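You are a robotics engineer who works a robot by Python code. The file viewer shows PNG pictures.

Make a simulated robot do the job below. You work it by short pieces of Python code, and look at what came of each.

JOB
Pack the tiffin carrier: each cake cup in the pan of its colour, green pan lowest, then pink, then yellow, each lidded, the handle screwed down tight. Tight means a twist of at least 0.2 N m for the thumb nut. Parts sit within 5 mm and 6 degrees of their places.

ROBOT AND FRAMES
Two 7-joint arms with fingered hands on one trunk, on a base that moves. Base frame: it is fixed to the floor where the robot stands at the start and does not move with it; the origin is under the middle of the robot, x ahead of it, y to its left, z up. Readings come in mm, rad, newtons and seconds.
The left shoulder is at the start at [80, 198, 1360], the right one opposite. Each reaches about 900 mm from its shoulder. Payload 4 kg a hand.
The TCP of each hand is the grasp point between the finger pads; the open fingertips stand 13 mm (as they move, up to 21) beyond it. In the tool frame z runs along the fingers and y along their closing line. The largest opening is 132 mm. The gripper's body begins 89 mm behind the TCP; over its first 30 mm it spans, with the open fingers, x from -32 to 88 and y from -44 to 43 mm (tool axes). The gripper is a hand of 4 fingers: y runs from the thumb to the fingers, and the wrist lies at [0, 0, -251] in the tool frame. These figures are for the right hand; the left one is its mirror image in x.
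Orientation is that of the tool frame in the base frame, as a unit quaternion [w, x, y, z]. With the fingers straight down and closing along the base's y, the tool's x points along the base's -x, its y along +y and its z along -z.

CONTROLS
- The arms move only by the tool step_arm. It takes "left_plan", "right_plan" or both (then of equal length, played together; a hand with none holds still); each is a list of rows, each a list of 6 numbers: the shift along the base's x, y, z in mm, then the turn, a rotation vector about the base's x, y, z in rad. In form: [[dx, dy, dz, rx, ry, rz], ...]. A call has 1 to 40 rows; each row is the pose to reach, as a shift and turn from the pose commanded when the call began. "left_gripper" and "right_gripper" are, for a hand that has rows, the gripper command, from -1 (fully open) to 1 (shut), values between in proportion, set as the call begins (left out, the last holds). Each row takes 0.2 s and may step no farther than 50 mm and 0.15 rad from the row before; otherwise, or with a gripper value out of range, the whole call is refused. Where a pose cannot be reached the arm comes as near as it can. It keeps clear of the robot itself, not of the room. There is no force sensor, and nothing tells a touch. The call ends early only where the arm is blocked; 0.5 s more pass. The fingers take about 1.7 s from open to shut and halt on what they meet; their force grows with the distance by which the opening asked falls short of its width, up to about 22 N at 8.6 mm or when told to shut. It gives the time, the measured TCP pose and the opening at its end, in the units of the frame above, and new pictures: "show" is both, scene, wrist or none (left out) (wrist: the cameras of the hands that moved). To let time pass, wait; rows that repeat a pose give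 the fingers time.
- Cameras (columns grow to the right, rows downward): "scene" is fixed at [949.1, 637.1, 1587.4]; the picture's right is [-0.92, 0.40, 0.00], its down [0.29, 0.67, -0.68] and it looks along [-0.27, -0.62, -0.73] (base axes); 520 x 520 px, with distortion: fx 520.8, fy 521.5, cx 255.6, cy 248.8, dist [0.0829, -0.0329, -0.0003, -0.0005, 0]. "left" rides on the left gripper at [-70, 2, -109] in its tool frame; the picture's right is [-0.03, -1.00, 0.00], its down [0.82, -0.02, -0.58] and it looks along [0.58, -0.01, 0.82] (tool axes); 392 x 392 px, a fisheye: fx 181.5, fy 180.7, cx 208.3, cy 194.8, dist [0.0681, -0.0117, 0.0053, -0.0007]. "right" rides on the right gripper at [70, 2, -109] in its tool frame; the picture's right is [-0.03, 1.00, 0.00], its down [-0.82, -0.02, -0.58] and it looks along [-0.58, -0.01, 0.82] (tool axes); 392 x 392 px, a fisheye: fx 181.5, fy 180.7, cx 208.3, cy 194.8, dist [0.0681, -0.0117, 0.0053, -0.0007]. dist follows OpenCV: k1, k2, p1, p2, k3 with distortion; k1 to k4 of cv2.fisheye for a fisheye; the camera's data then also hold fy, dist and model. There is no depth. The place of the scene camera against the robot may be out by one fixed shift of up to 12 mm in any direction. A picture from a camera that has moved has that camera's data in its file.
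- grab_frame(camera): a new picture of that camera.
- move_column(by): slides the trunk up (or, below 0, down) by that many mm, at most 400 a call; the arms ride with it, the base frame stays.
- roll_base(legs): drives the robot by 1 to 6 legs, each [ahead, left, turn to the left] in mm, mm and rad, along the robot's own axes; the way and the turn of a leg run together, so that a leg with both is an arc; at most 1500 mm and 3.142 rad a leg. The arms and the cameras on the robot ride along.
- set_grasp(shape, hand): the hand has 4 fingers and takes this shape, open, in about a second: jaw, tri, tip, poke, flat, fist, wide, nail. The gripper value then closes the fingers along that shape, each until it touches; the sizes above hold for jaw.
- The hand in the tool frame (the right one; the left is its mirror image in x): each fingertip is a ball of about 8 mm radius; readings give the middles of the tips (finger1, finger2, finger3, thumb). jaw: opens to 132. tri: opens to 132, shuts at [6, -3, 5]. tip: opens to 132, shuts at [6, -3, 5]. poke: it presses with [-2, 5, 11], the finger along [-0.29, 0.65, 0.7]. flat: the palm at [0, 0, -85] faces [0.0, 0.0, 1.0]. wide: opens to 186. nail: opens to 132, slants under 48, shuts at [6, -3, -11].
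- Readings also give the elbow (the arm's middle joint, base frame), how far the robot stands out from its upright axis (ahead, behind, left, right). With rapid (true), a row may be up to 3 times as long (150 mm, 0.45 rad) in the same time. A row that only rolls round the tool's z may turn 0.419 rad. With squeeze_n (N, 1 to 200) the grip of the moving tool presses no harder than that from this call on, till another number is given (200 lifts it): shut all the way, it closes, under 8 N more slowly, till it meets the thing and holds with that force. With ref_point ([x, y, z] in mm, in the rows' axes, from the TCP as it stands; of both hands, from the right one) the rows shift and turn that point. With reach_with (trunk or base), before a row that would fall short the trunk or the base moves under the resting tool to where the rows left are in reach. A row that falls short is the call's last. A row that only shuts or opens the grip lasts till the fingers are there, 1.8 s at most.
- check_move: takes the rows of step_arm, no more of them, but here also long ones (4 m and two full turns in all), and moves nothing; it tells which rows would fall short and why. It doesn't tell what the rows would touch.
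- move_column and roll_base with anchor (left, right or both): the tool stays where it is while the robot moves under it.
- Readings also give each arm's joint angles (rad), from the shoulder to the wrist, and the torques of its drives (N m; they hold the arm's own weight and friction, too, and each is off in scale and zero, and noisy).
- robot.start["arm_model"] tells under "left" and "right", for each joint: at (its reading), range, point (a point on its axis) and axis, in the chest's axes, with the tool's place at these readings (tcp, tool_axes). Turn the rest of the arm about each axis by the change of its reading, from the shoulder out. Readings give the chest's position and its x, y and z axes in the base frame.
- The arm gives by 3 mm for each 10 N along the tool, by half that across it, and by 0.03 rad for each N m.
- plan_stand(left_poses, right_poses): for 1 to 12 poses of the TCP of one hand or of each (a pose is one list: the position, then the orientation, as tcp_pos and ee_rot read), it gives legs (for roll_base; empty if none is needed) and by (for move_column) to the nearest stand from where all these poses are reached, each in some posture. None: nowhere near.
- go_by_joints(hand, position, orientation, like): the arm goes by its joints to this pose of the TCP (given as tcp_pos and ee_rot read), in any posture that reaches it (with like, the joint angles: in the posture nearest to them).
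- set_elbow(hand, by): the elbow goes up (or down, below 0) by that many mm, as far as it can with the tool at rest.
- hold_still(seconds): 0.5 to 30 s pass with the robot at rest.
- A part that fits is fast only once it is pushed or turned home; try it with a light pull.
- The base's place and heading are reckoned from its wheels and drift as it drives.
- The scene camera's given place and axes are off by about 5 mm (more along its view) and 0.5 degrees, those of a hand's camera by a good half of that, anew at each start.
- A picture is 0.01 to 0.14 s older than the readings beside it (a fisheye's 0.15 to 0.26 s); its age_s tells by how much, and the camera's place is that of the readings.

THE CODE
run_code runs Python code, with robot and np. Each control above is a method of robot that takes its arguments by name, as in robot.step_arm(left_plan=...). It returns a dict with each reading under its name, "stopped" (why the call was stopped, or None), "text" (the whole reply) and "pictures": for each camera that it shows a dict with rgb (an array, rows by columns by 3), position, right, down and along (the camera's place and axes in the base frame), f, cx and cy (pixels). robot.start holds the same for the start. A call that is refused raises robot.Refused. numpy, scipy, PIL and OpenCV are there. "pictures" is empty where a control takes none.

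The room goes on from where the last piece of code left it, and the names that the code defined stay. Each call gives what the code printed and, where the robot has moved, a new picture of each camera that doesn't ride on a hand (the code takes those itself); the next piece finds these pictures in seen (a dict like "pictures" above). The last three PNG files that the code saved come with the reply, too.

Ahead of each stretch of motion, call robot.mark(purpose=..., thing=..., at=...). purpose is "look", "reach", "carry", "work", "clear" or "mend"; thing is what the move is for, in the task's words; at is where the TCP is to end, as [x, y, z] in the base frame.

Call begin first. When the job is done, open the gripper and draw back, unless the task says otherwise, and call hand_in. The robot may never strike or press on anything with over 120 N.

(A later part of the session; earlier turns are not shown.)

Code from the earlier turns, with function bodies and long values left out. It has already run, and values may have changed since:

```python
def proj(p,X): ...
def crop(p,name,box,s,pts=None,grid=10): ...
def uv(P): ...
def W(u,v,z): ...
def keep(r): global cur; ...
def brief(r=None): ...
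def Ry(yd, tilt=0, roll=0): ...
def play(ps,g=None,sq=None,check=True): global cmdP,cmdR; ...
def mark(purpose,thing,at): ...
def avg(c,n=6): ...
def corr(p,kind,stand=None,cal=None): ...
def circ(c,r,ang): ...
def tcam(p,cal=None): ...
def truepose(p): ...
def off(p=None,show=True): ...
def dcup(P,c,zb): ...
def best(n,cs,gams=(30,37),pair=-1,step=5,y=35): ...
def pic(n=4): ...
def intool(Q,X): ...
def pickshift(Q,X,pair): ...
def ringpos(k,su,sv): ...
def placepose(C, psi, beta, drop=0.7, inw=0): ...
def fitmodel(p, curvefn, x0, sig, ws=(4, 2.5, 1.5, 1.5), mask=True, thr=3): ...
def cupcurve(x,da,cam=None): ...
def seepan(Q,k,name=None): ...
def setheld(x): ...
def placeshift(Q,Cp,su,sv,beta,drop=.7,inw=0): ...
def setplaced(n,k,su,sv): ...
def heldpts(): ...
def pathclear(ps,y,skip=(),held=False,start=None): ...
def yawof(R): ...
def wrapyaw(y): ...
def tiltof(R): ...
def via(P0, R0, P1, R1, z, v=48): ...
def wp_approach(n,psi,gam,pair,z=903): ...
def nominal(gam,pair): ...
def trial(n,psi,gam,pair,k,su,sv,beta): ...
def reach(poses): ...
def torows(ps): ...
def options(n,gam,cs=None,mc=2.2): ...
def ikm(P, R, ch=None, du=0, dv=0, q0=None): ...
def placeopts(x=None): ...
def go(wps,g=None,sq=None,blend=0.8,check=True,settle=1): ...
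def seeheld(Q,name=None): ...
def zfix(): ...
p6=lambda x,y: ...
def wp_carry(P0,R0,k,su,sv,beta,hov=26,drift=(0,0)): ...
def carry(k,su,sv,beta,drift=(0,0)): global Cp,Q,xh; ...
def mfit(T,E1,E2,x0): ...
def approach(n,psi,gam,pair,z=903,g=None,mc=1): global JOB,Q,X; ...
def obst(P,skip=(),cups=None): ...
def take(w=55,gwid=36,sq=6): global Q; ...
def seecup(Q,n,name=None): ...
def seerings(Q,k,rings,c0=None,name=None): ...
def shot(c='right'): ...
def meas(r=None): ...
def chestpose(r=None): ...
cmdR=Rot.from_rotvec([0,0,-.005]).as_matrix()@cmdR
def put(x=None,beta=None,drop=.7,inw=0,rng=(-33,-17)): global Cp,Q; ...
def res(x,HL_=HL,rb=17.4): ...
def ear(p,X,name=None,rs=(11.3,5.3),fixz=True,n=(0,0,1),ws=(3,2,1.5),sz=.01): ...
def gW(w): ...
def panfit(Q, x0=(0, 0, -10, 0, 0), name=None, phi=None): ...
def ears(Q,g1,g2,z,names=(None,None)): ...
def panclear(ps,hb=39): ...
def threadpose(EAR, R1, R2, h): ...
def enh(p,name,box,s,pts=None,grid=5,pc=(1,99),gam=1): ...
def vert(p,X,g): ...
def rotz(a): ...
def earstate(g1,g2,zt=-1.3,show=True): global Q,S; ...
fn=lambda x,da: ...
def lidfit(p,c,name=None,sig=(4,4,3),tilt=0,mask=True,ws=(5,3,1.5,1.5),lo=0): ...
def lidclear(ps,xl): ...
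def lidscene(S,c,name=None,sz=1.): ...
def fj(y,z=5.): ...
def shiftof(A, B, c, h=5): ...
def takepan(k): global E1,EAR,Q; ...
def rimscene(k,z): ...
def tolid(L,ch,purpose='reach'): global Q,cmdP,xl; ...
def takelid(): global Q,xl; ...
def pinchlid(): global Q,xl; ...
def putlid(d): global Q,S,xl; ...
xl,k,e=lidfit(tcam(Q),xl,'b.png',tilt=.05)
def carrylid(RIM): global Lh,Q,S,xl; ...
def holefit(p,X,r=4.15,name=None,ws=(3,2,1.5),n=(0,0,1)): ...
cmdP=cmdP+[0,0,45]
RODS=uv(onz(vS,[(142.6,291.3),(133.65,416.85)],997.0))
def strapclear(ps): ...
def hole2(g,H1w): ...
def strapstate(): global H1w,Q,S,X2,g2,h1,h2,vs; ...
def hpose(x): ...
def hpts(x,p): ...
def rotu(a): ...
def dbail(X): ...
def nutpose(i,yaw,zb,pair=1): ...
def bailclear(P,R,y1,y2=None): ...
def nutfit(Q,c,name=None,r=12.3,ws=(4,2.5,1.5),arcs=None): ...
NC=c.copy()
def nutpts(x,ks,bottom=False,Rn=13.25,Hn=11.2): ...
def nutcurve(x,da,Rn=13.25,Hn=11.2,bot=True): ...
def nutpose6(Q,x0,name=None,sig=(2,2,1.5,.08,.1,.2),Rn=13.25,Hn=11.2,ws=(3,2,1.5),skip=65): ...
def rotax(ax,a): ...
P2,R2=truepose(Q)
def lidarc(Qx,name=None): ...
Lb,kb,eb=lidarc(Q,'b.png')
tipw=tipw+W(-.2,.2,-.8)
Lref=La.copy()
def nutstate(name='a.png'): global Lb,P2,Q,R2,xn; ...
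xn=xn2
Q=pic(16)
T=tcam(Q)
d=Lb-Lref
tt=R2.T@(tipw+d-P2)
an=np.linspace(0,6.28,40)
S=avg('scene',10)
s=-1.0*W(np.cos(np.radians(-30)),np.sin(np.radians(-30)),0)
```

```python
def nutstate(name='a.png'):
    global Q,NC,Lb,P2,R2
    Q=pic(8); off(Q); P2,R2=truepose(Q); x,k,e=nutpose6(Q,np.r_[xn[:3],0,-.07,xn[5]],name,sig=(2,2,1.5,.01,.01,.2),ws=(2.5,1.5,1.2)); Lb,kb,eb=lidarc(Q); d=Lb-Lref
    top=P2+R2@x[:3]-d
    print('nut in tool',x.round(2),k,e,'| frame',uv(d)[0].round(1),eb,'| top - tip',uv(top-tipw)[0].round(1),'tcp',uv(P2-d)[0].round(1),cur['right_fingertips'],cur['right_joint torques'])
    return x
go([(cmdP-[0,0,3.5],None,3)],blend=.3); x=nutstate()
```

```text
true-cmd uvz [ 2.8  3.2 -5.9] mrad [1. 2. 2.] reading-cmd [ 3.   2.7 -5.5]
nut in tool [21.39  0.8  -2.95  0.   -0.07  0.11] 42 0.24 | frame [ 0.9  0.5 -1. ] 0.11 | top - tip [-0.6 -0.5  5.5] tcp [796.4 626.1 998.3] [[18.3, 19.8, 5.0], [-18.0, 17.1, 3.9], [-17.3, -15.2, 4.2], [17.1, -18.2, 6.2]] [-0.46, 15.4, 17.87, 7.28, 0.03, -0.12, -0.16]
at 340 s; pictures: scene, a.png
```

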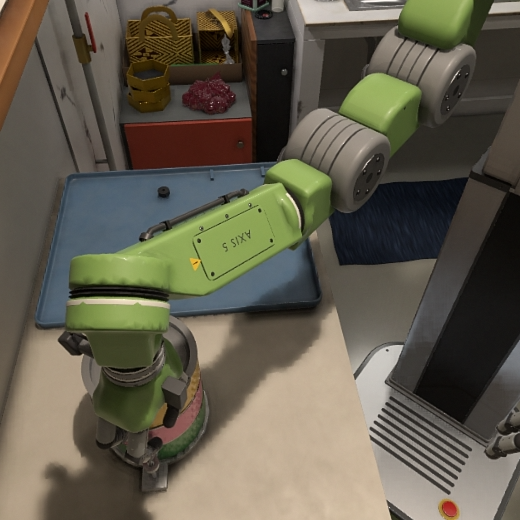

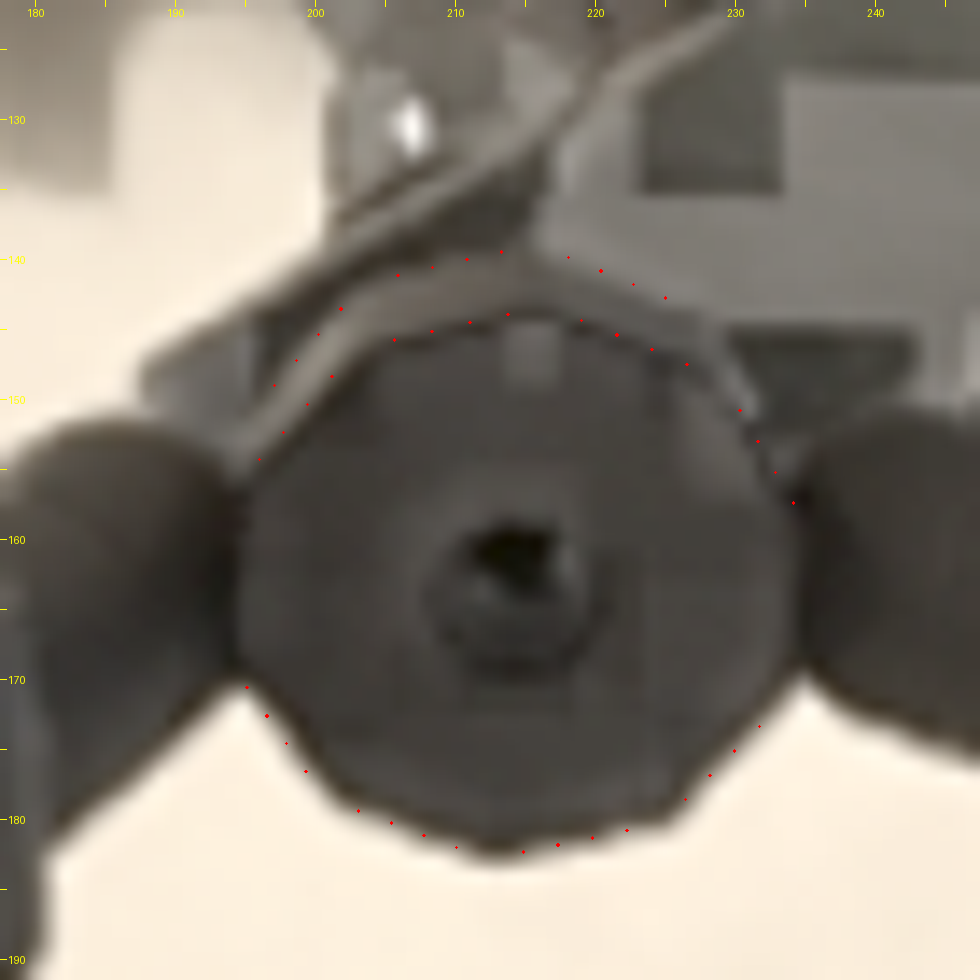

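```python
go([(cmdP-[0,0,4],None,3)],blend=.3); x=nutstate()
```

```text
true-cmd uvz [ 1.9  4.  -3.7] mrad [-1. -1.  0.] reading-cmd [ 3.9  4.  -4.3]
nut in tool [21.39  0.64 -2.53 -0.   -0.07  0.09] 42 0.12 | frame [0.1 1.3 0.2] 0.11 | top - tip [-0.7 -0.3  2.1] tcp [796.2 626.2 995.3] [[18.0, 18.7, 5.0], [-18.1, 14.1, 4.5], [-18.1, -13.1, 3.5], [18.7, -17.7, 6.1]] [-2.06, 14.9, 16.57, 6.43, 0.62, 0.36, -0.13]
at 341 s; pictures: scene, a.png
```

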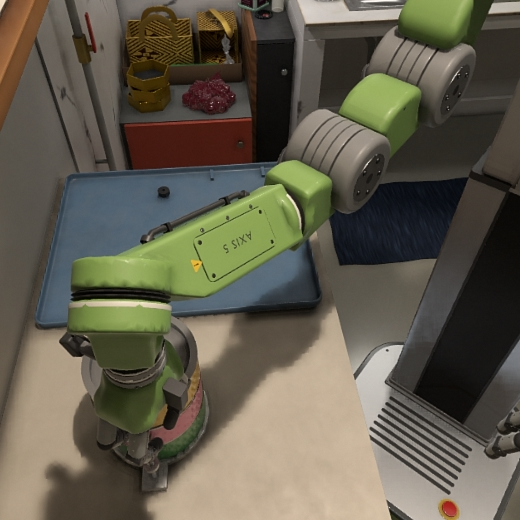

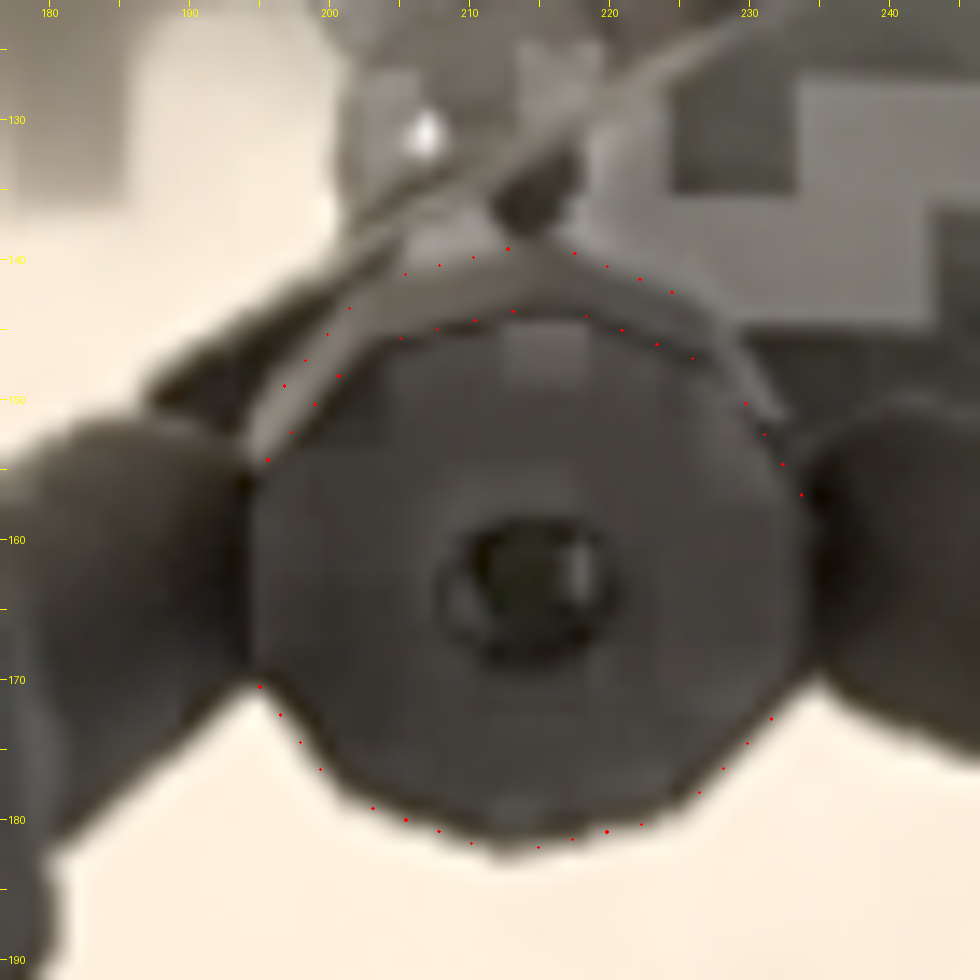

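```python
PIN=np.array([19.6,.7,5.5])
def arc(A,y0,y1,dz=0,lean0=0,lean1=0,step=.145,pin=None,ease=True):
    # poses that turn the hand about the vertical through A (command frame); pin: the point of the tool that stays on the axis
    pin=PIN if pin is None else pin; n=int(np.ceil(abs(np.radians(y1-y0))/step))+(1 if ease else 0)
    wts=np.ones(n); 
    if ease: wts[0]=wts[-1]=.5
    f=np.cumsum(wts)/wts.sum(); out=[]
    for t in f:
        R=Ry(y0+(y1-y0)*t); R=rotax(R[:,1],lean0+(lean1-lean0)*t)@R; out.append((A+[0,0,dz*t]-R@pin,R))
    return out
A=cmdP+cmdR@PIN; print(uv(A).round(1),yawof(cmdR))
ps=arc(A,150,30,-1.,.06,0); print(len(ps),min(bailclear(a+W(2.2,3.5,-5),b,18.5,14) for a,b in ps))
mark('work','thumb nut',ps[-1][0]); play(ps); brief(); A=A-[0,0,1.]
Q=pic(8); off(Q); P2,R2=truepose(Q); print(uv(P2+R2@PIN).round(1),cur['right_fingertips'],cur['right_joint torques']); enh(Q,'a.png',(180,125,250,195),14,None,5,(0,99),.6); crop(Q,'b.png',(0,0,392,392),2.4,None,20)
```

```text
[[811.3 613.  994.9]] 150.00905355330121
16 8.1
t 344.4 stop None uvz [832.7 628.2 995.3] yaw 29.9 zax [-0.  0. -1.] w 19.8 chest 1406.9 q [0.14 0.6  0.38 0.84 2.3  2.3  0.89]
  true-cmd uvz [ 2.8  3.3 -4.7] mrad [ 0.  4. -2.] reading-cmd [ 2.2  3.1 -4.1]
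[[814.1 616.3 989.3]] [[18.4, 19.2, 4.6], [-18.3, 16.2, 3.9], [-17.4, -15.3, 3.9], [18.1, -17.7, 4.8]] [-0.98, 15.19, 15.68, 6.25, 0.17, 0.25, -0.1]
at 344 s; pictures: scene, a.png, b.png
```

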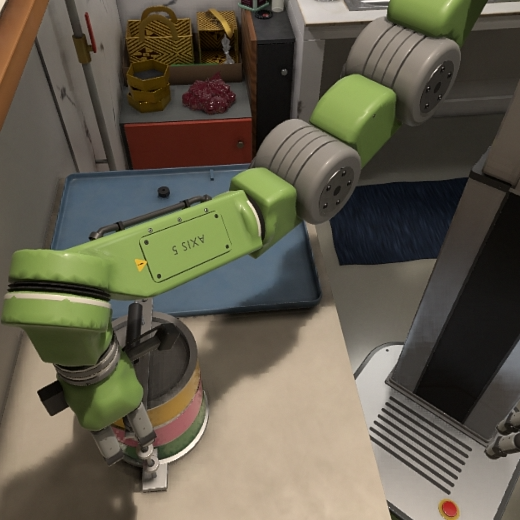

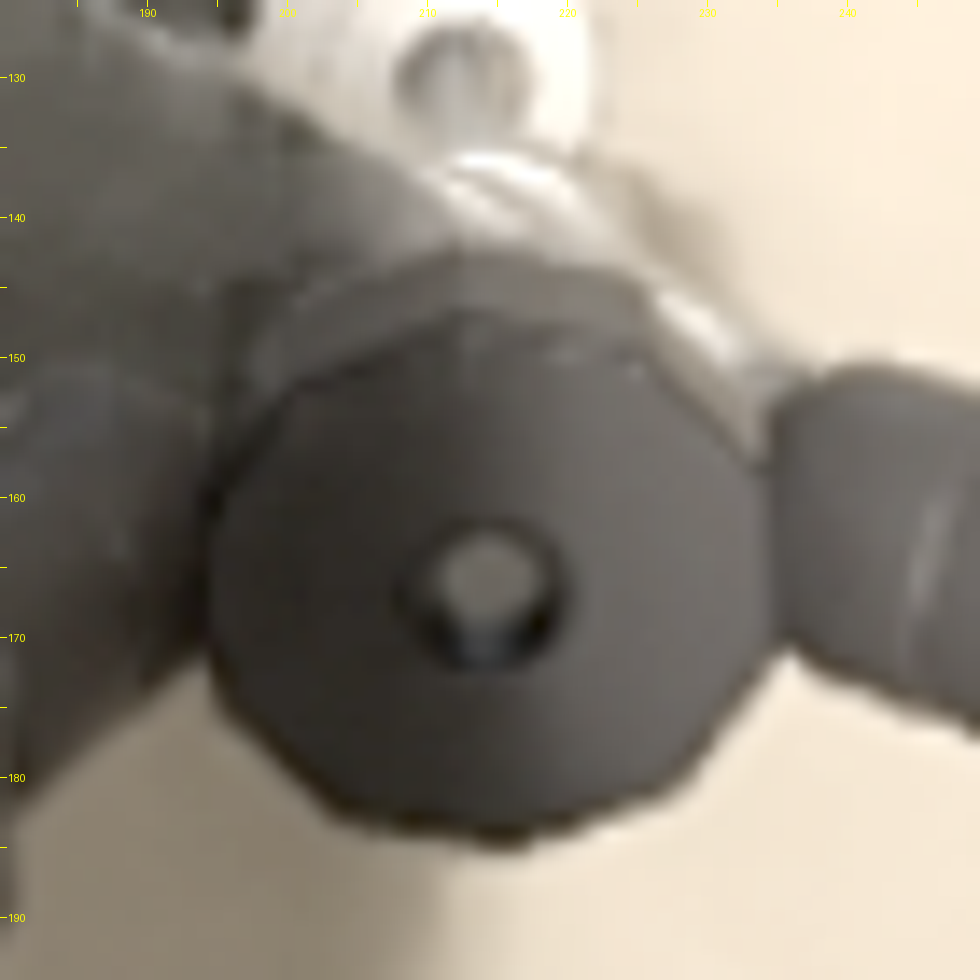

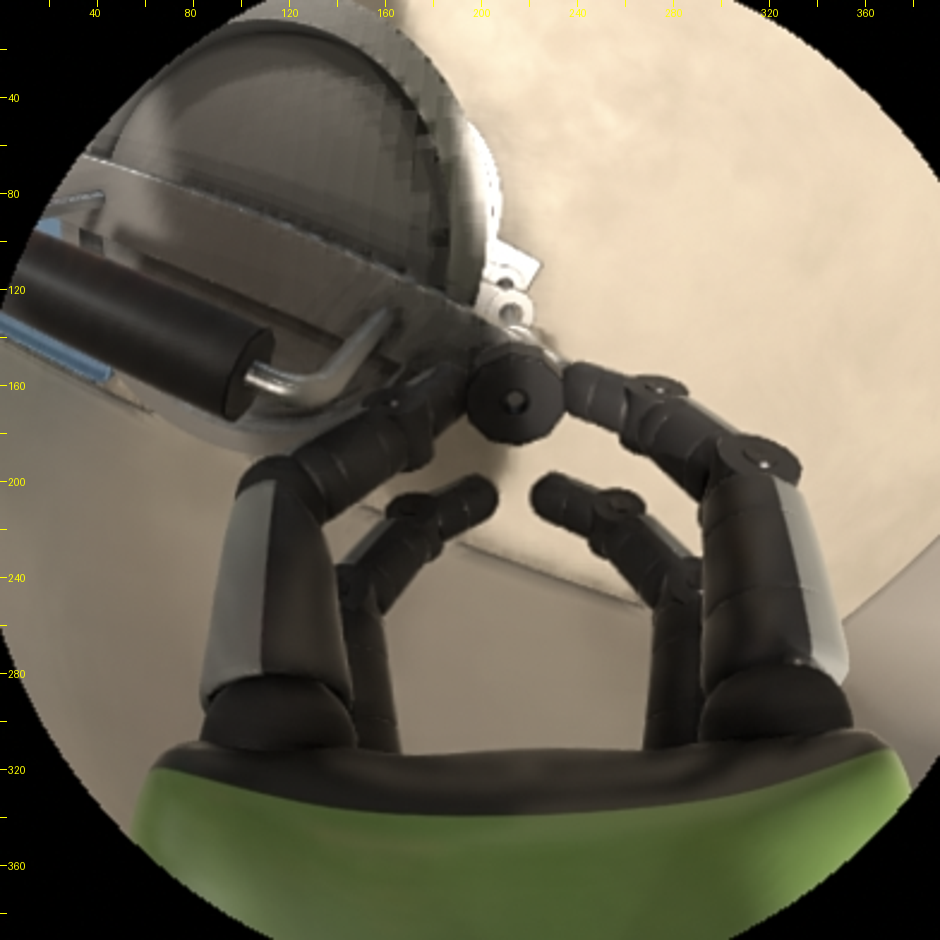

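```python
import inspect
print(uv(cmdP),A,PIN)
print({k:v for k,v in cur.items() if 'right' in k})
```

```text
[[828.64 622.15 999.43]] [959.27 337.27 993.93] [19.6  0.7  5.5]
{'right_tcp_pos': [984.3, 345.3, 995.3], 'right_ee_rot': [-0.002, -0.106, 0.994, 0.001], 'right_gripper_width': 19.8, 'right_shape': 'wide', 'right_fingertips': [[18.4, 19.2, 4.6], [-18.3, 16.2, 3.9], [-17.4, -15.3, 3.9], [18.1, -17.7, 4.8]], 'right_joint angles': [0.138, 0.602, 0.382, 0.84, 2.302, 2.302, 0.885], 'right_joint torques': [-0.98, 15.19, 15.68, 6.25, 0.17, 0.25, -0.1], 'right_elbow': [700.1, 233.5, 1204.1], "right joints allow a turn about the tool's z of": [2.094, -4.014]}
at 344 s; pictures: none, as the robot has not moved
```

```python
Q=pic(6); crop(Q['rgb'],'a.png',(0,0,392,392),2)
enh(Q,'b.png',(180,132,250,202),12,None,5,(0,99),.6)
S=avg('scene'); enh(S,'c.png',(90,370,190,470),8,None,10,(0,99),.7)
print(robot.start['text'][:3000])
```

```text
scene frame noise 1.0924805671641513 [[949.1, 637.2, 1587.4], [949.1, 637.2, 1587.4]]
time_s: 0.0
left_tcp_pos: [356.2, 155.8, 1009.8]
left_ee_rot: [0.0, 0.0, 1.0, 0.0]
left_gripper_width: 131.4
left_shape: jaw
left_fingertips: [[-17.8, 73.7, 5.7], [17.7, 74.2, 5.2], [17.6, -73.6, 4.7], [-18.4, -73.9, 4.6]]
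left_joint angles: [-0.15, -0.979, 1.623, 1.405, 1.892, 2.812, -2.67]
left_joint torques: [0.23, 3.44, 10.3, 5.6, 0.06, 0.04, 0.03]
left_elbow: [70.2, 199.1, 1155.0]
right_tcp_pos: [444.0, -289.0, 1031.0]
right_ee_rot: [-0.001, 0.0, 1.0, 0.0]
right_gripper_width: 131.7
right_shape: jaw
right_fingertips: [[17.4, 74.4, 5.3], [-18.1, 74.1, 5.1], [-17.2, -73.7, 5.0], [18.6, -74.0, 5.3]]
right_joint angles: [0.244, -0.49, 1.607, 0.944, 1.847, 2.861, 0.031]
right_joint torques: [-0.47, 7.97, 17.29, 6.79, 0.04, -0.06, -0.17]
right_elbow: [165.7, -218.0, 1166.0]
trunk travel left (down, up): [-769.0, 71.0]
robot x, y, heading: [1.3, 2.2, 0.0]
stands out: [492.0, 275.0, 278.0, 371.0]
chest position: [1.4, -0.5, 1358.8]
chest axes: [[1.0, 0.0, -0.0012], [0.0, 1.0, 0.0002], [0.0012, -0.0002, 1.0]]
at 344 s; pictures: a.png, b.png, c.png
```

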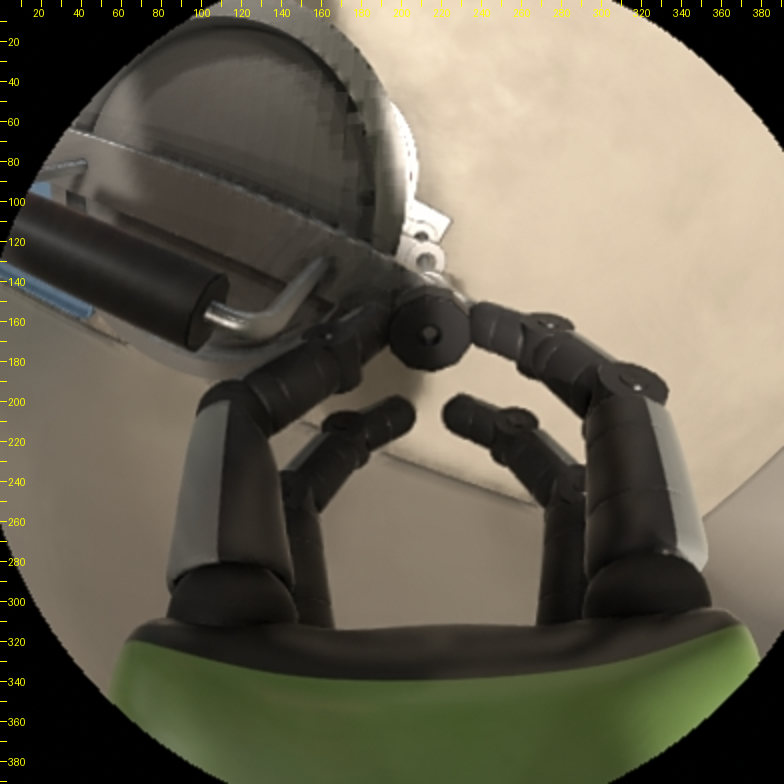

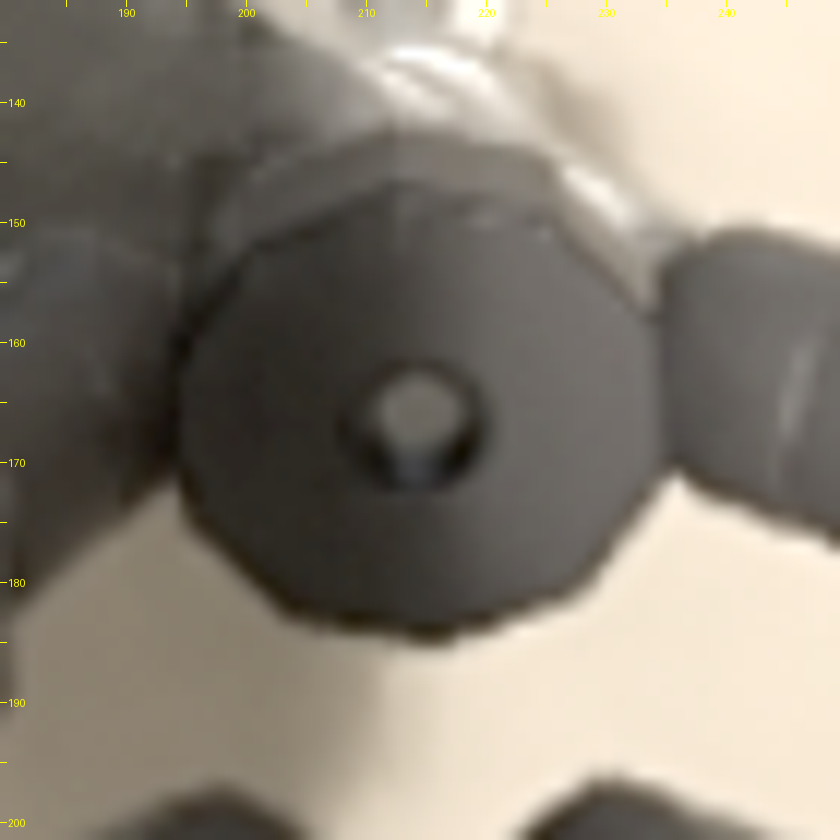

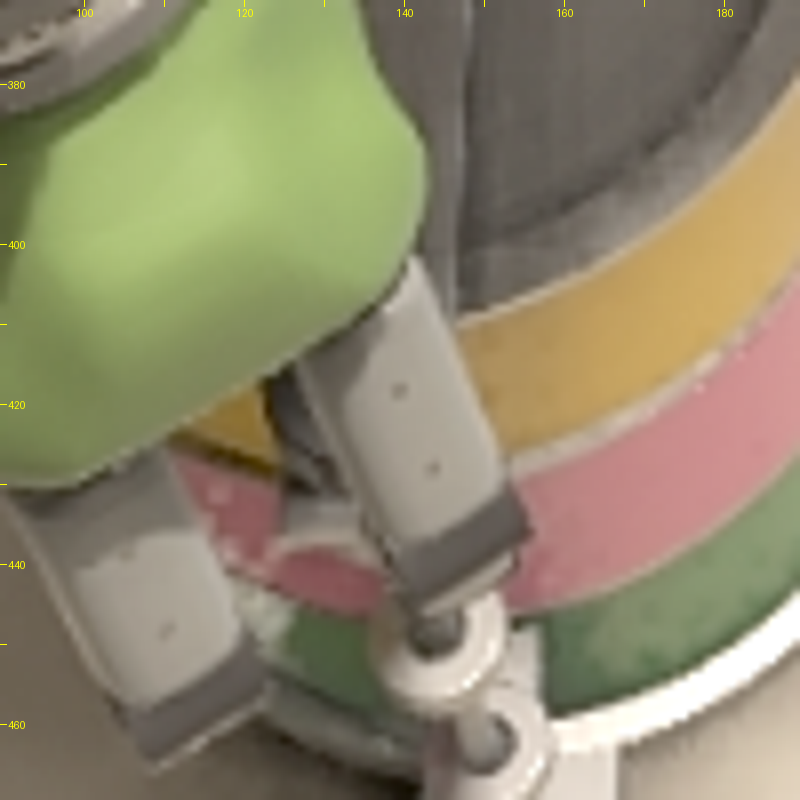

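```python
mark('work','thumb nut on the handle (swing back for the next turn)',arc(A,30,150)[-1][0])
ps=[(cmdP,cmdR)]*2+arc(A,30,150)
print(len(ps), min(bailclear(P+W(2.5,3.3,-5)-W(0,0,0),R,25,25) for P,R in ps))
play(ps,gW(34)); brief(); print(cur['right_fingertips'],cur['right_joint torques'])
Q=pic(6); off(Q); crop(Q['rgb'],'a.png',(0,0,392,392),2)
enh(Q,'b.png',(180,132,250,202),12,None,5,(0,99),.6)
S=avg('scene'); enh(S,'c.png',(90,370,190,470),8,None,10,(0,99),.7)
```

```text
18 8.6
t 349.2 stop None uvz [798.  629.4 994.3] yaw 150.1 zax [-0. -0. -1.] w 34.5 chest 1406.8 q [ 0.09  0.38  0.75  0.68  2.32  2.27 -1.15]
[[18.5, 25.2, 6.0], [-17.6, 25.3, 5.1], [-18.1, -24.7, 4.6], [17.7, -25.0, 4.6]] [-0.7, 15.7, 18.06, 7.34, -0.07, -0.25, -0.2]
  true-cmd uvz [ 0.7  4.2 -5.1] mrad [-4.  2.  1.] reading-cmd [ 1.4  3.1 -5.1]
scene frame noise 1.0951155283927678 [[949.1, 637.2, 1587.4], [949.1, 637.2, 1587.4]]
at 349 s; pictures: scene, a.png, b.png, c.png
```

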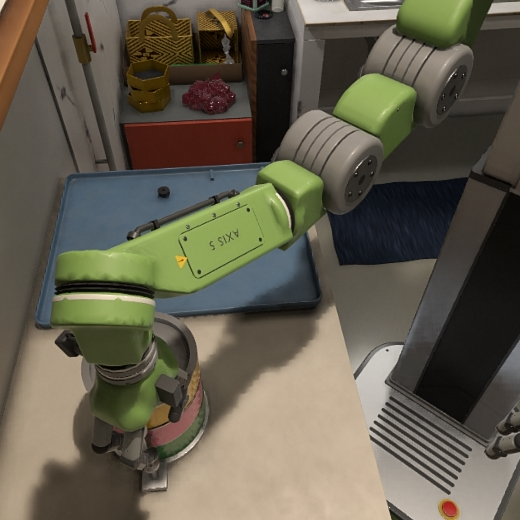

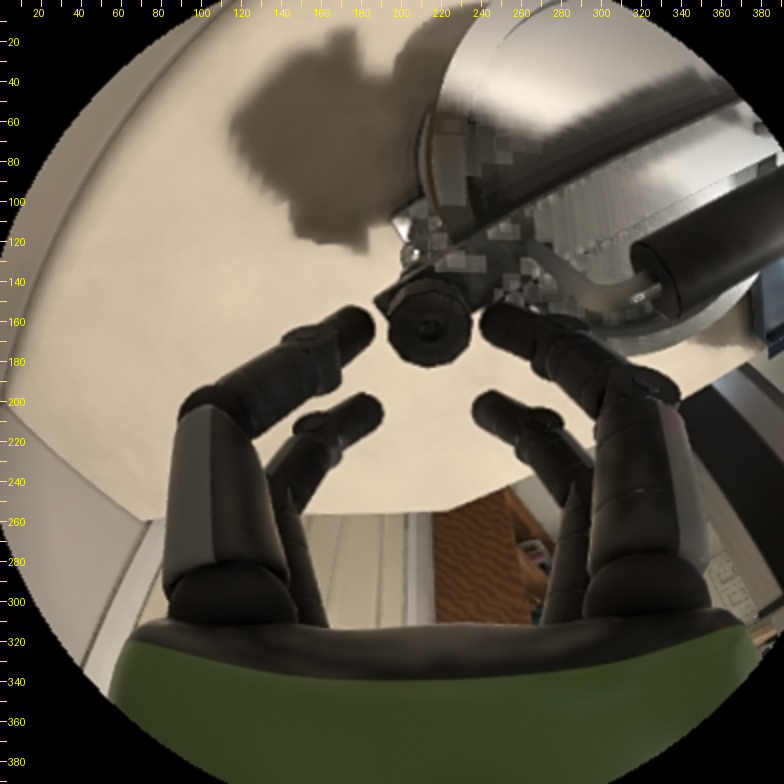

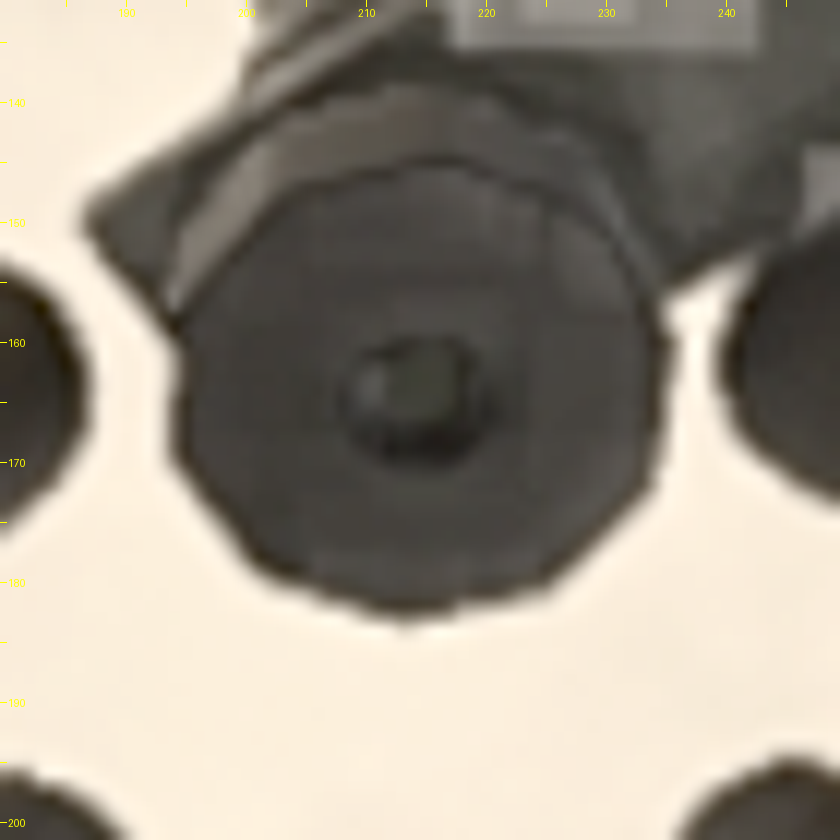

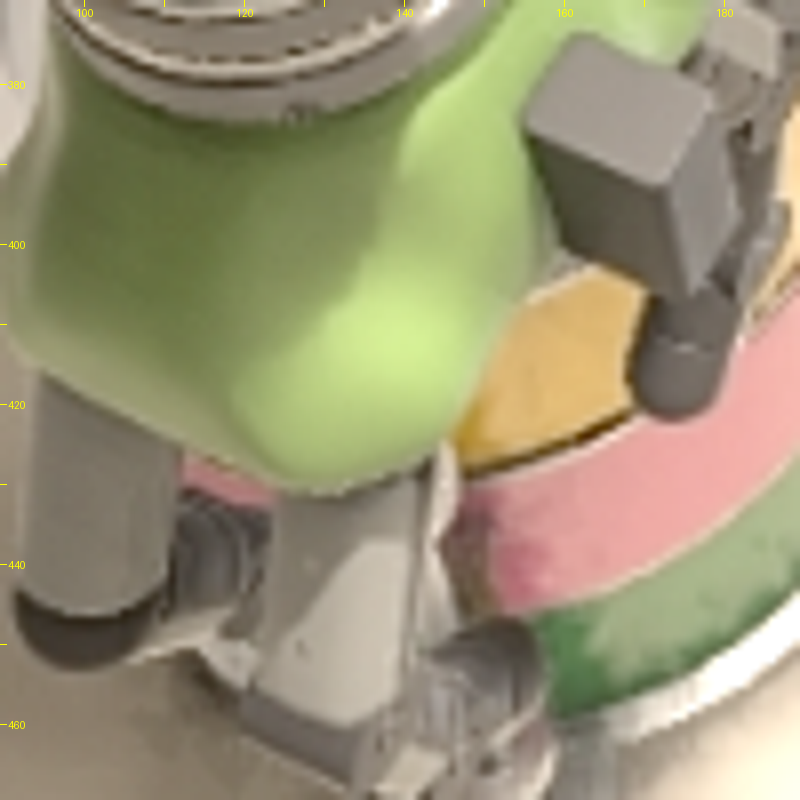

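```python
print(xn, tipw, uv(tipw), Lref)
T=tcam(Q)
best=[]
for ph in np.radians([0,9,18,27]):
    x,k,e=nutpose6(Q,np.r_[19.6,0.7,-3,0,0,ph],None,sig=(2,2,1.5,.005,.005,.2),ws=(2.5,1.5,1.2)); print(x.round(2),np.degrees(x[5]).round(1),k,e)
x,k,e=nutpose6(Q,x,'a.png',sig=(2,2,1.5,.005,.005,.2),ws=(2.5,1.5,1.2))
print(proj(T,np.array([[18.5,25.2,6],[17.7,-25,4.6],[x[0],x[1],x[2]],[x[0],x[1],5]])))
P2,R2=truepose(Q); print(uv(P2+R2@x[:3]))
```

```text
[20.69  1.02 -0.34 -0.   -0.31  0.11] [963.45 338.5  997.01] [[814.93 615.39 997.01]] [936.1  248.59 974.61]
[22.34  0.8  -6.03  0.    0.    0.07] 3.8 44 0.14
[22.15  0.79 -5.66  0.   -0.    0.09] 5.0 38 0.14
[21.98  0.49 -5.47 -0.    0.    0.25] 14.2 31 0.27
[22.28  0.75 -5.89 -0.   -0.    0.55] 31.8 40 0.22
[[250.11 161.7 ]
 [175.69 165.31]
 [214.58 164.74]
 [214.09 157.2 ]]
[[ 814.57  615.6  1000.73]]
at 349 s; pictures: a.png
```

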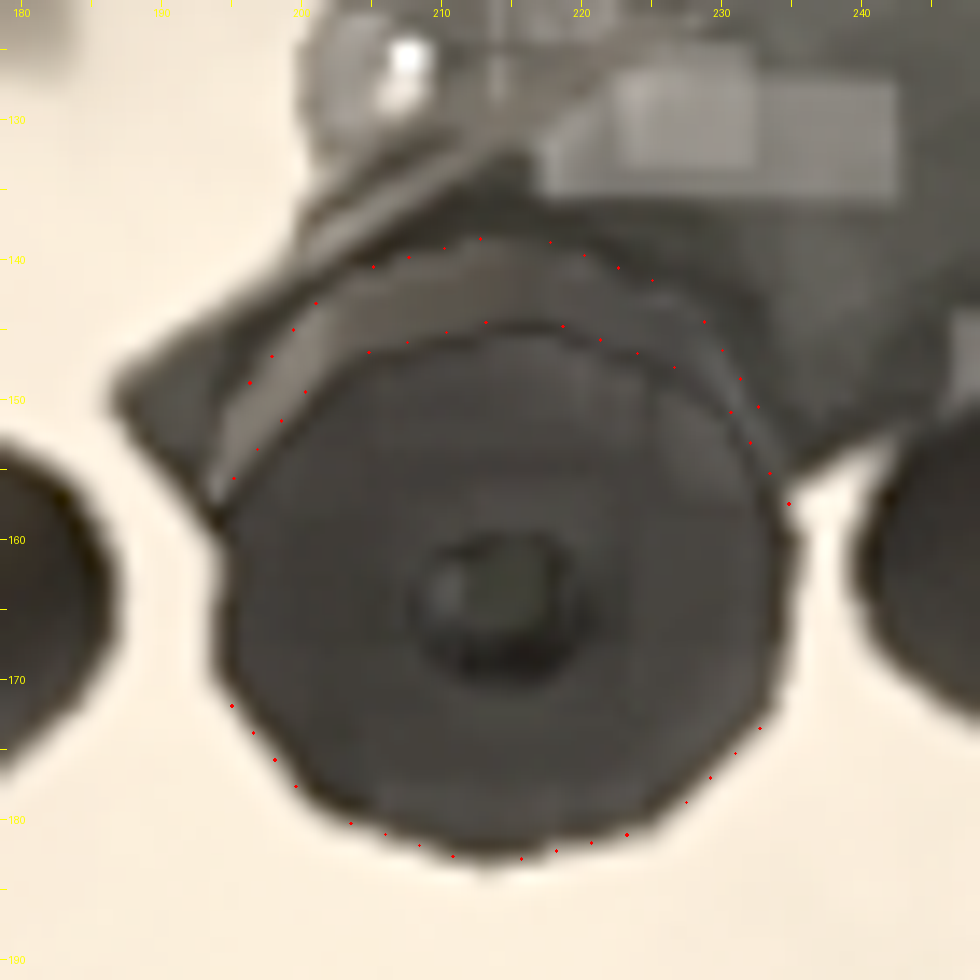

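```python
U3=W(1,0,0)-W(0,0,0); V3=W(0,1,0)-W(0,0,0); Z3=np.array([0,0,1.])
A=A+U3*0.75+Z3*3.2; PIN=np.array([17.3,0.,5.5])
LOG=[]
def look(tag,name=None,ph=None):
    global Q,xl
    Q=pic(6); best=None
    for p_ in np.radians([0,9,18,27]):
        r=nutpose6(Q,np.r_[xl[:3],0,0,p_],None,sig=(2,2,1.5,.005,.005,.2),ws=(2.5,1.5,1.2))
        if best is None or r[2]-r[1]*.004<best[2]-best[1]*.004: best=r
    x,k,e=best; xl=x; P2,R2=truepose(Q); LOG.append((tag,Q,x,dict(cur)))
    if name: enh(Q,name,(180,132,250,202),10,None,5,(0,99),.6)
    print(tag,'t',cur['time_s'],'nut',x[:3].round(1),'ph',np.degrees(x[5]).round(1)%36,k,e,'top',uv(P2+R2@x[:3])[0].round(1),'tcp z',P2[2].round(1),'tips',cur['right_fingertips'][0],cur['right_fingertips'][3],'j7',cur['right_joint torques'][6])
xl=np.r_[19,0,-2,0,0,0.]
R=Ry(150); P=A-R@PIN
mark('work','thumb nut on the handle (screw down)',arc(A,150,30)[-1][0])
play([(P,R)]*2); look('open150')
play([(P,R)]*3,gW(18.5)); look('shut150','a.png')
play(arc(A,150,30,dz=-0.6)); A=A-Z3*.6; look('shut30','b.png'); brief()
```

```text
open150 t 349.7 nut [21.   0.2 -5. ] ph 6.1 45 0.16 top [ 817.   612.3 1003.3] tcp z 998.3 tips [18.0, 26.1, 6.4] [17.7, -25.0, 4.6] j7 -0.18
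shut150 t 351.4 nut [19.2 -0.2 -3.6] ph 5.5 46 0.19 top [ 815.7  613.5 1002.1] tcp z 998.4 tips [18.0, 19.2, 5.2] [18.3, -20.4, 4.8] j7 -0.19
shut30 t 355.1 nut [19.2 -0.8 -3.4] ph 18.3 32 0.13 top [ 812.5  615.  1000. ] tcp z 996.5 tips [17.2, 18.2, 5.8] [18.7, -19.1, 4.8] j7 -0.18
t 355.1 stop None uvz [831.7 628.6 996.2] yaw 29.9 zax [-0.01 -0.   -1.  ] w 19.9 chest 1406.8 q [0.13 0.61 0.36 0.87 2.28 2.33 0.87]
at 355 s; pictures: scene, a.png, b.png
```

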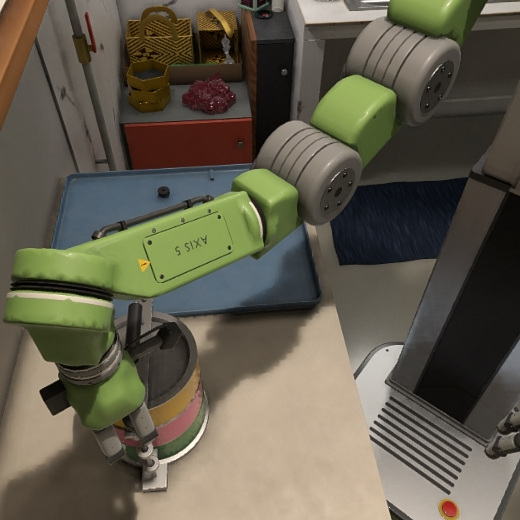

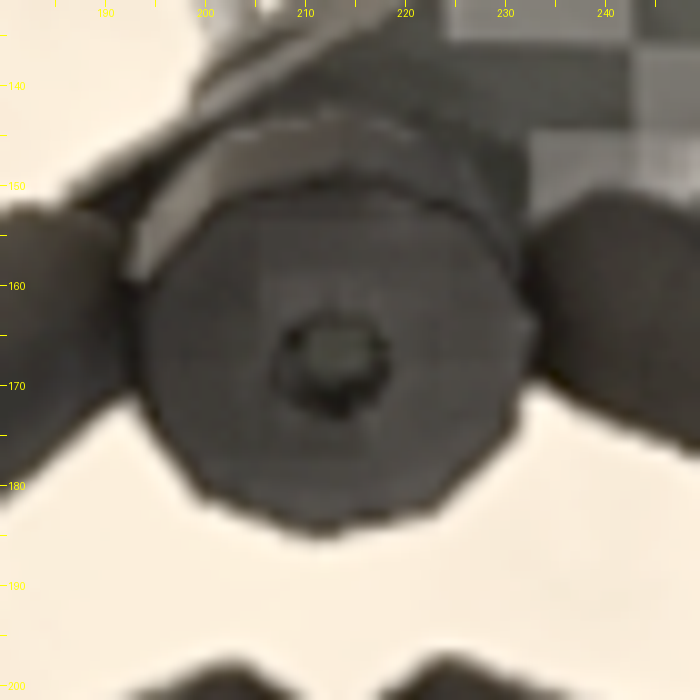

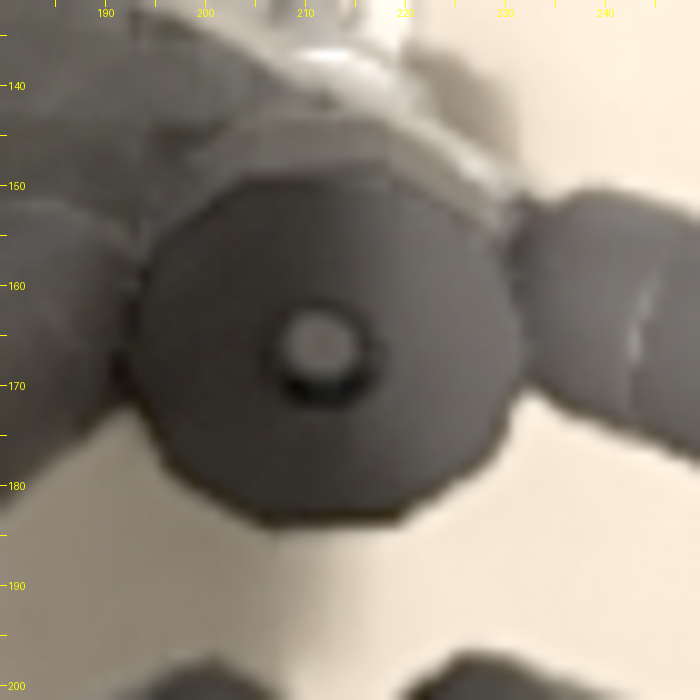

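```python
import cv2
from scipy.ndimage import map_coordinates
Q=pic(16); T=tcam(Q)
g=Q['rgb'].astype(float).mean(2)
np.set_printoptions(linewidth=200)
print(np.arange(204,221)); 
for r in range(158,177): print(r,g[r,204:221].round(0).astype(int))
enh(Q,'a.png',(196,151,228,183),28,None,2,(0,99.5),.8)
print(proj(T,np.array([[19.2,-.8,z] for z in (-6,-4,-2,0,2,4,6)])))
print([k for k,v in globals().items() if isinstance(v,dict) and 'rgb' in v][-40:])
```

```text
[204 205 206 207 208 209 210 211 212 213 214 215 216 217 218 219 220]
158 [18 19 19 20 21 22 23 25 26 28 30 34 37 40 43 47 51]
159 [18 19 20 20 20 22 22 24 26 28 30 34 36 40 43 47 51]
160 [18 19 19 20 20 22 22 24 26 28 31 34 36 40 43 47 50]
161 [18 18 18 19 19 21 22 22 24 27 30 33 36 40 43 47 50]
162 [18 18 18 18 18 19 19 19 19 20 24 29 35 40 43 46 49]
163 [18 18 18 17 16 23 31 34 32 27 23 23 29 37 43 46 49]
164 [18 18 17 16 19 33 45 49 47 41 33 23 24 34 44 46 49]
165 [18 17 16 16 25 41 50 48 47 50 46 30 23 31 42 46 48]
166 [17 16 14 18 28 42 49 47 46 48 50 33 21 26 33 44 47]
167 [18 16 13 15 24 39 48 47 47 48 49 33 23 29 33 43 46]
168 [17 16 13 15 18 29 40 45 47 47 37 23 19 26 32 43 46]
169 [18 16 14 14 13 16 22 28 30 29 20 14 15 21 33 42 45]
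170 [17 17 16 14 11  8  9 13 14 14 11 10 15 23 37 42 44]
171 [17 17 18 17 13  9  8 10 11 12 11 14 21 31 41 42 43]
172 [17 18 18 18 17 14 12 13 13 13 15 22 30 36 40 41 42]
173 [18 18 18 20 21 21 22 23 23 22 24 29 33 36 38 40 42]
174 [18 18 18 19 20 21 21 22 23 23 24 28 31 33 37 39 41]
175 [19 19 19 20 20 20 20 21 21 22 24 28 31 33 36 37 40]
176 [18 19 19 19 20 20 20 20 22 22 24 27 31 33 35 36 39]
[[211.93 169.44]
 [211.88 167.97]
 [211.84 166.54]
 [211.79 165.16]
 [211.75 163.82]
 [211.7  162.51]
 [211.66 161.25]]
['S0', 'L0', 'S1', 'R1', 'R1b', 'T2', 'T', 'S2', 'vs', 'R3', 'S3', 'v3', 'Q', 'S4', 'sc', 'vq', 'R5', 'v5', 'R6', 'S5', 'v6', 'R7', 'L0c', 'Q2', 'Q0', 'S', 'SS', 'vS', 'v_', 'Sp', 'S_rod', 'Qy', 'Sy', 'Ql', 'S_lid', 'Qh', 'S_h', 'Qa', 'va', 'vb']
at 355 s; pictures: a.png
```

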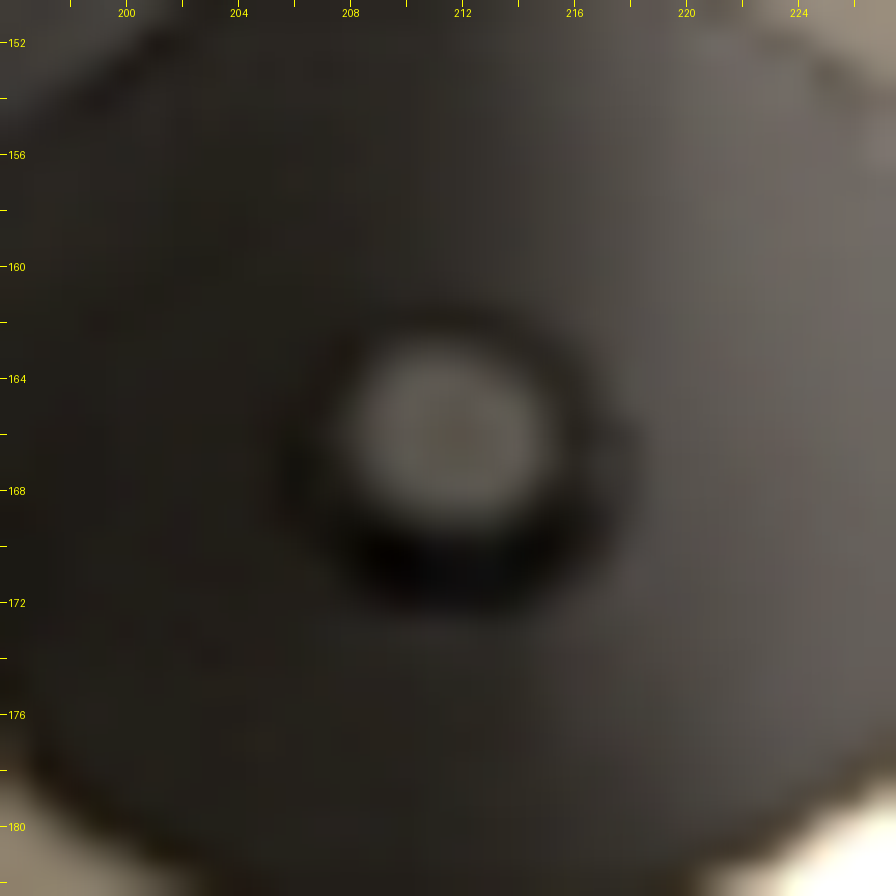

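```python
mark('work','thumb nut on the handle (swing back for the next turn)',arc(A,30,150)[-1][0])
play([(cmdP,cmdR)]*2+arc(A,30,150),gW(34)); look('open150')
def side(Qs,name,box=(180,130,250,195),s=9,gam=.55):
    ims=[]
    from PIL import Image
    for q in Qs:
        enh(q,'tmp_.png',box,s,None,5,(0,99),gam); ims.append(np.array(Image.open('tmp_.png').convert('RGB')))
    Image.fromarray(np.concatenate(ims,1)).save(name)
side([LOG[0][1],LOG[-1][1]],'a.png')
```

```text
open150 t 359.9 nut [18.8 -0.6 -2.7] ph 27.2 44 0.11 top [ 814.8  615.6 1000.4] tcp z 997.8 tips [18.6, 25.6, 5.9] [17.5, -25.2, 5.0] j7 -0.13
at 360 s; pictures: scene, tmp_.png, a.png
```

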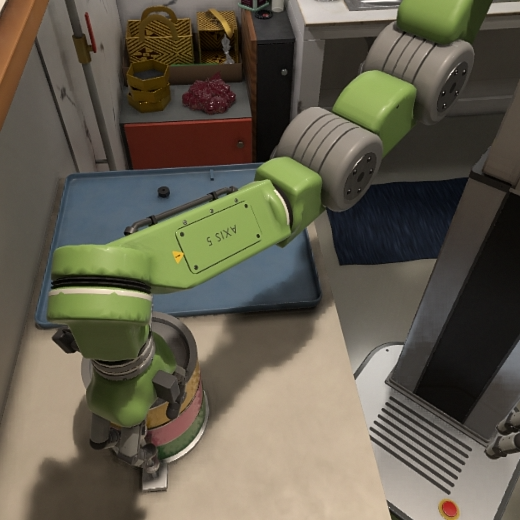

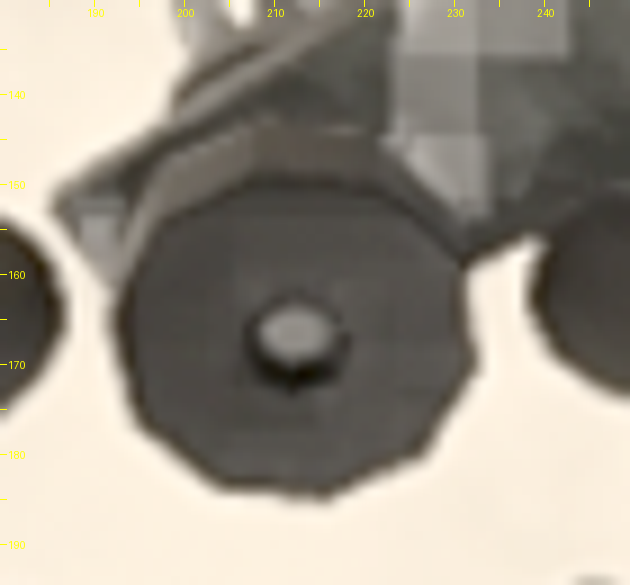

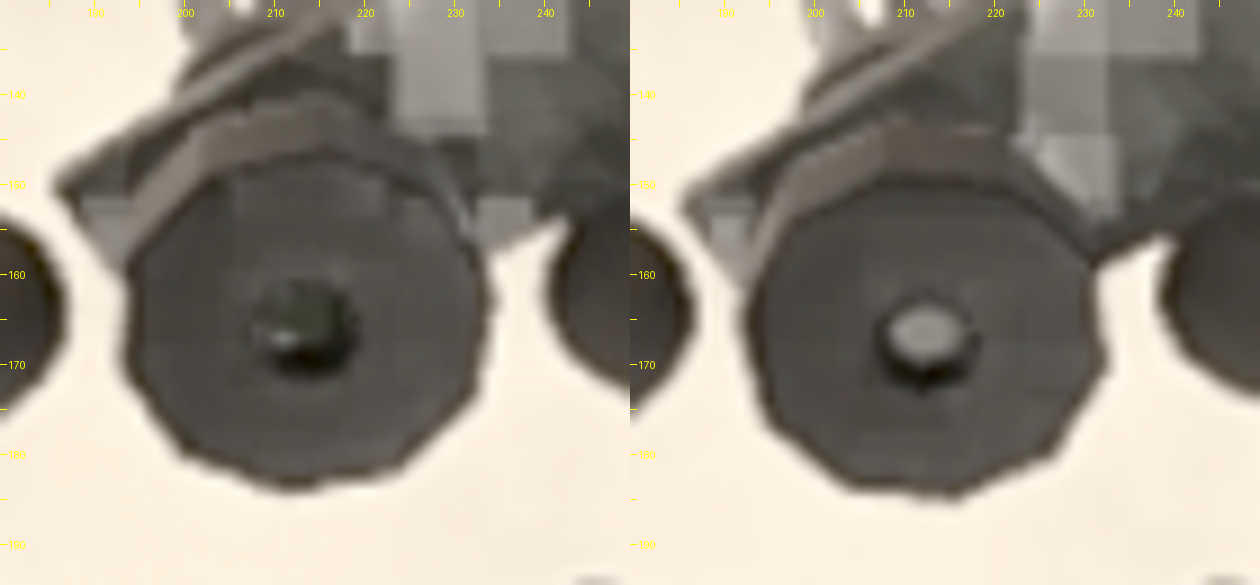

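```python
def tipoff(Q):
    T=tcam(Q); a2=np.linspace(0,2*np.pi,24,endpoint=False)
    fn=lambda x,da: circ(np.r_[x[:2],xl[2]],x[2],a2+da)
    x,k,e,cv=fitmodel(T,fn,np.r_[xl[0]+.5,xl[1],2.2],[2,2,.3],ws=(1.5,1.,1.),mask=False,thr=2)
    return (x[:2]-xl[:2]).round(2),x[2].round(2),k,e
def turn(y0,y1,dz,w=17,hold=3):
    global A
    ps=[(cmdP,cmdR)]*hold+arc(A,y0,y1,dz=dz); mark('work','thumb nut on the handle (screw down)',ps[-1][0])
    play(ps,gW(w)); A=A+Z3*dz
def back(y0,y1,hold=2,dz=0):
    global A
    ps=[(cmdP,cmdR)]*hold+arc(A,y0,y1,dz=dz); mark('work','thumb nut on the handle (swing back for the next turn)',ps[-1][0])
    play(ps,gW(34)); A=A+Z3*dz
print(tipoff(LOG[-1][1]))
turn(150,30,-0.6); look('shut30'); print(tipoff(Q))
back(30,150); look('open150'); print(tipoff(Q))
turn(150,30,-0.6); look('shut30'); print(tipoff(Q))
side([LOG[2][1],LOG[-3][1],LOG[-1][1]],'a.png',s=7); side([LOG[3][1],LOG[-2][1]],'b.png')
```

```text
(array([0.59, 0.11]), np.float64(2.16), 24, 0.15)
shut30 t 364.6 nut [18.2 -1.  -3.2] ph 13.4 33 0.17 top [ 813.4  614.9 1000.3] tcp z 997.1 tips [18.4, 17.4, 4.8] [18.5, -19.3, 5.6] j7 -0.18
(array([0.72, 0.12]), np.float64(1.99), 24, 0.09)
open150 t 369.4 nut [18.7 -0.8 -2.5] ph 21.9 42 0.13 top [ 815.8  614.7 1001.3] tcp z 998.7 tips [18.0, 24.8, 5.5] [19.4, -24.4, 5.0] j7 -0.19
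(array([0.39, 0.16]), np.float64(2.22), 24, 0.08)
shut30 t 374.2 nut [18.4  0.4 -3.6] ph 20.4 34 0.15 top [ 813.8  614.9 1000.3] tcp z 996.6 tips [18.0, 18.4, 5.0] [19.0, -18.5, 5.0] j7 -0.12
(array([0.4 , 0.02]), np.float64(2.05), 24, 0.12)
at 374 s; pictures: scene, a.png, tmp_.png, b.png
```

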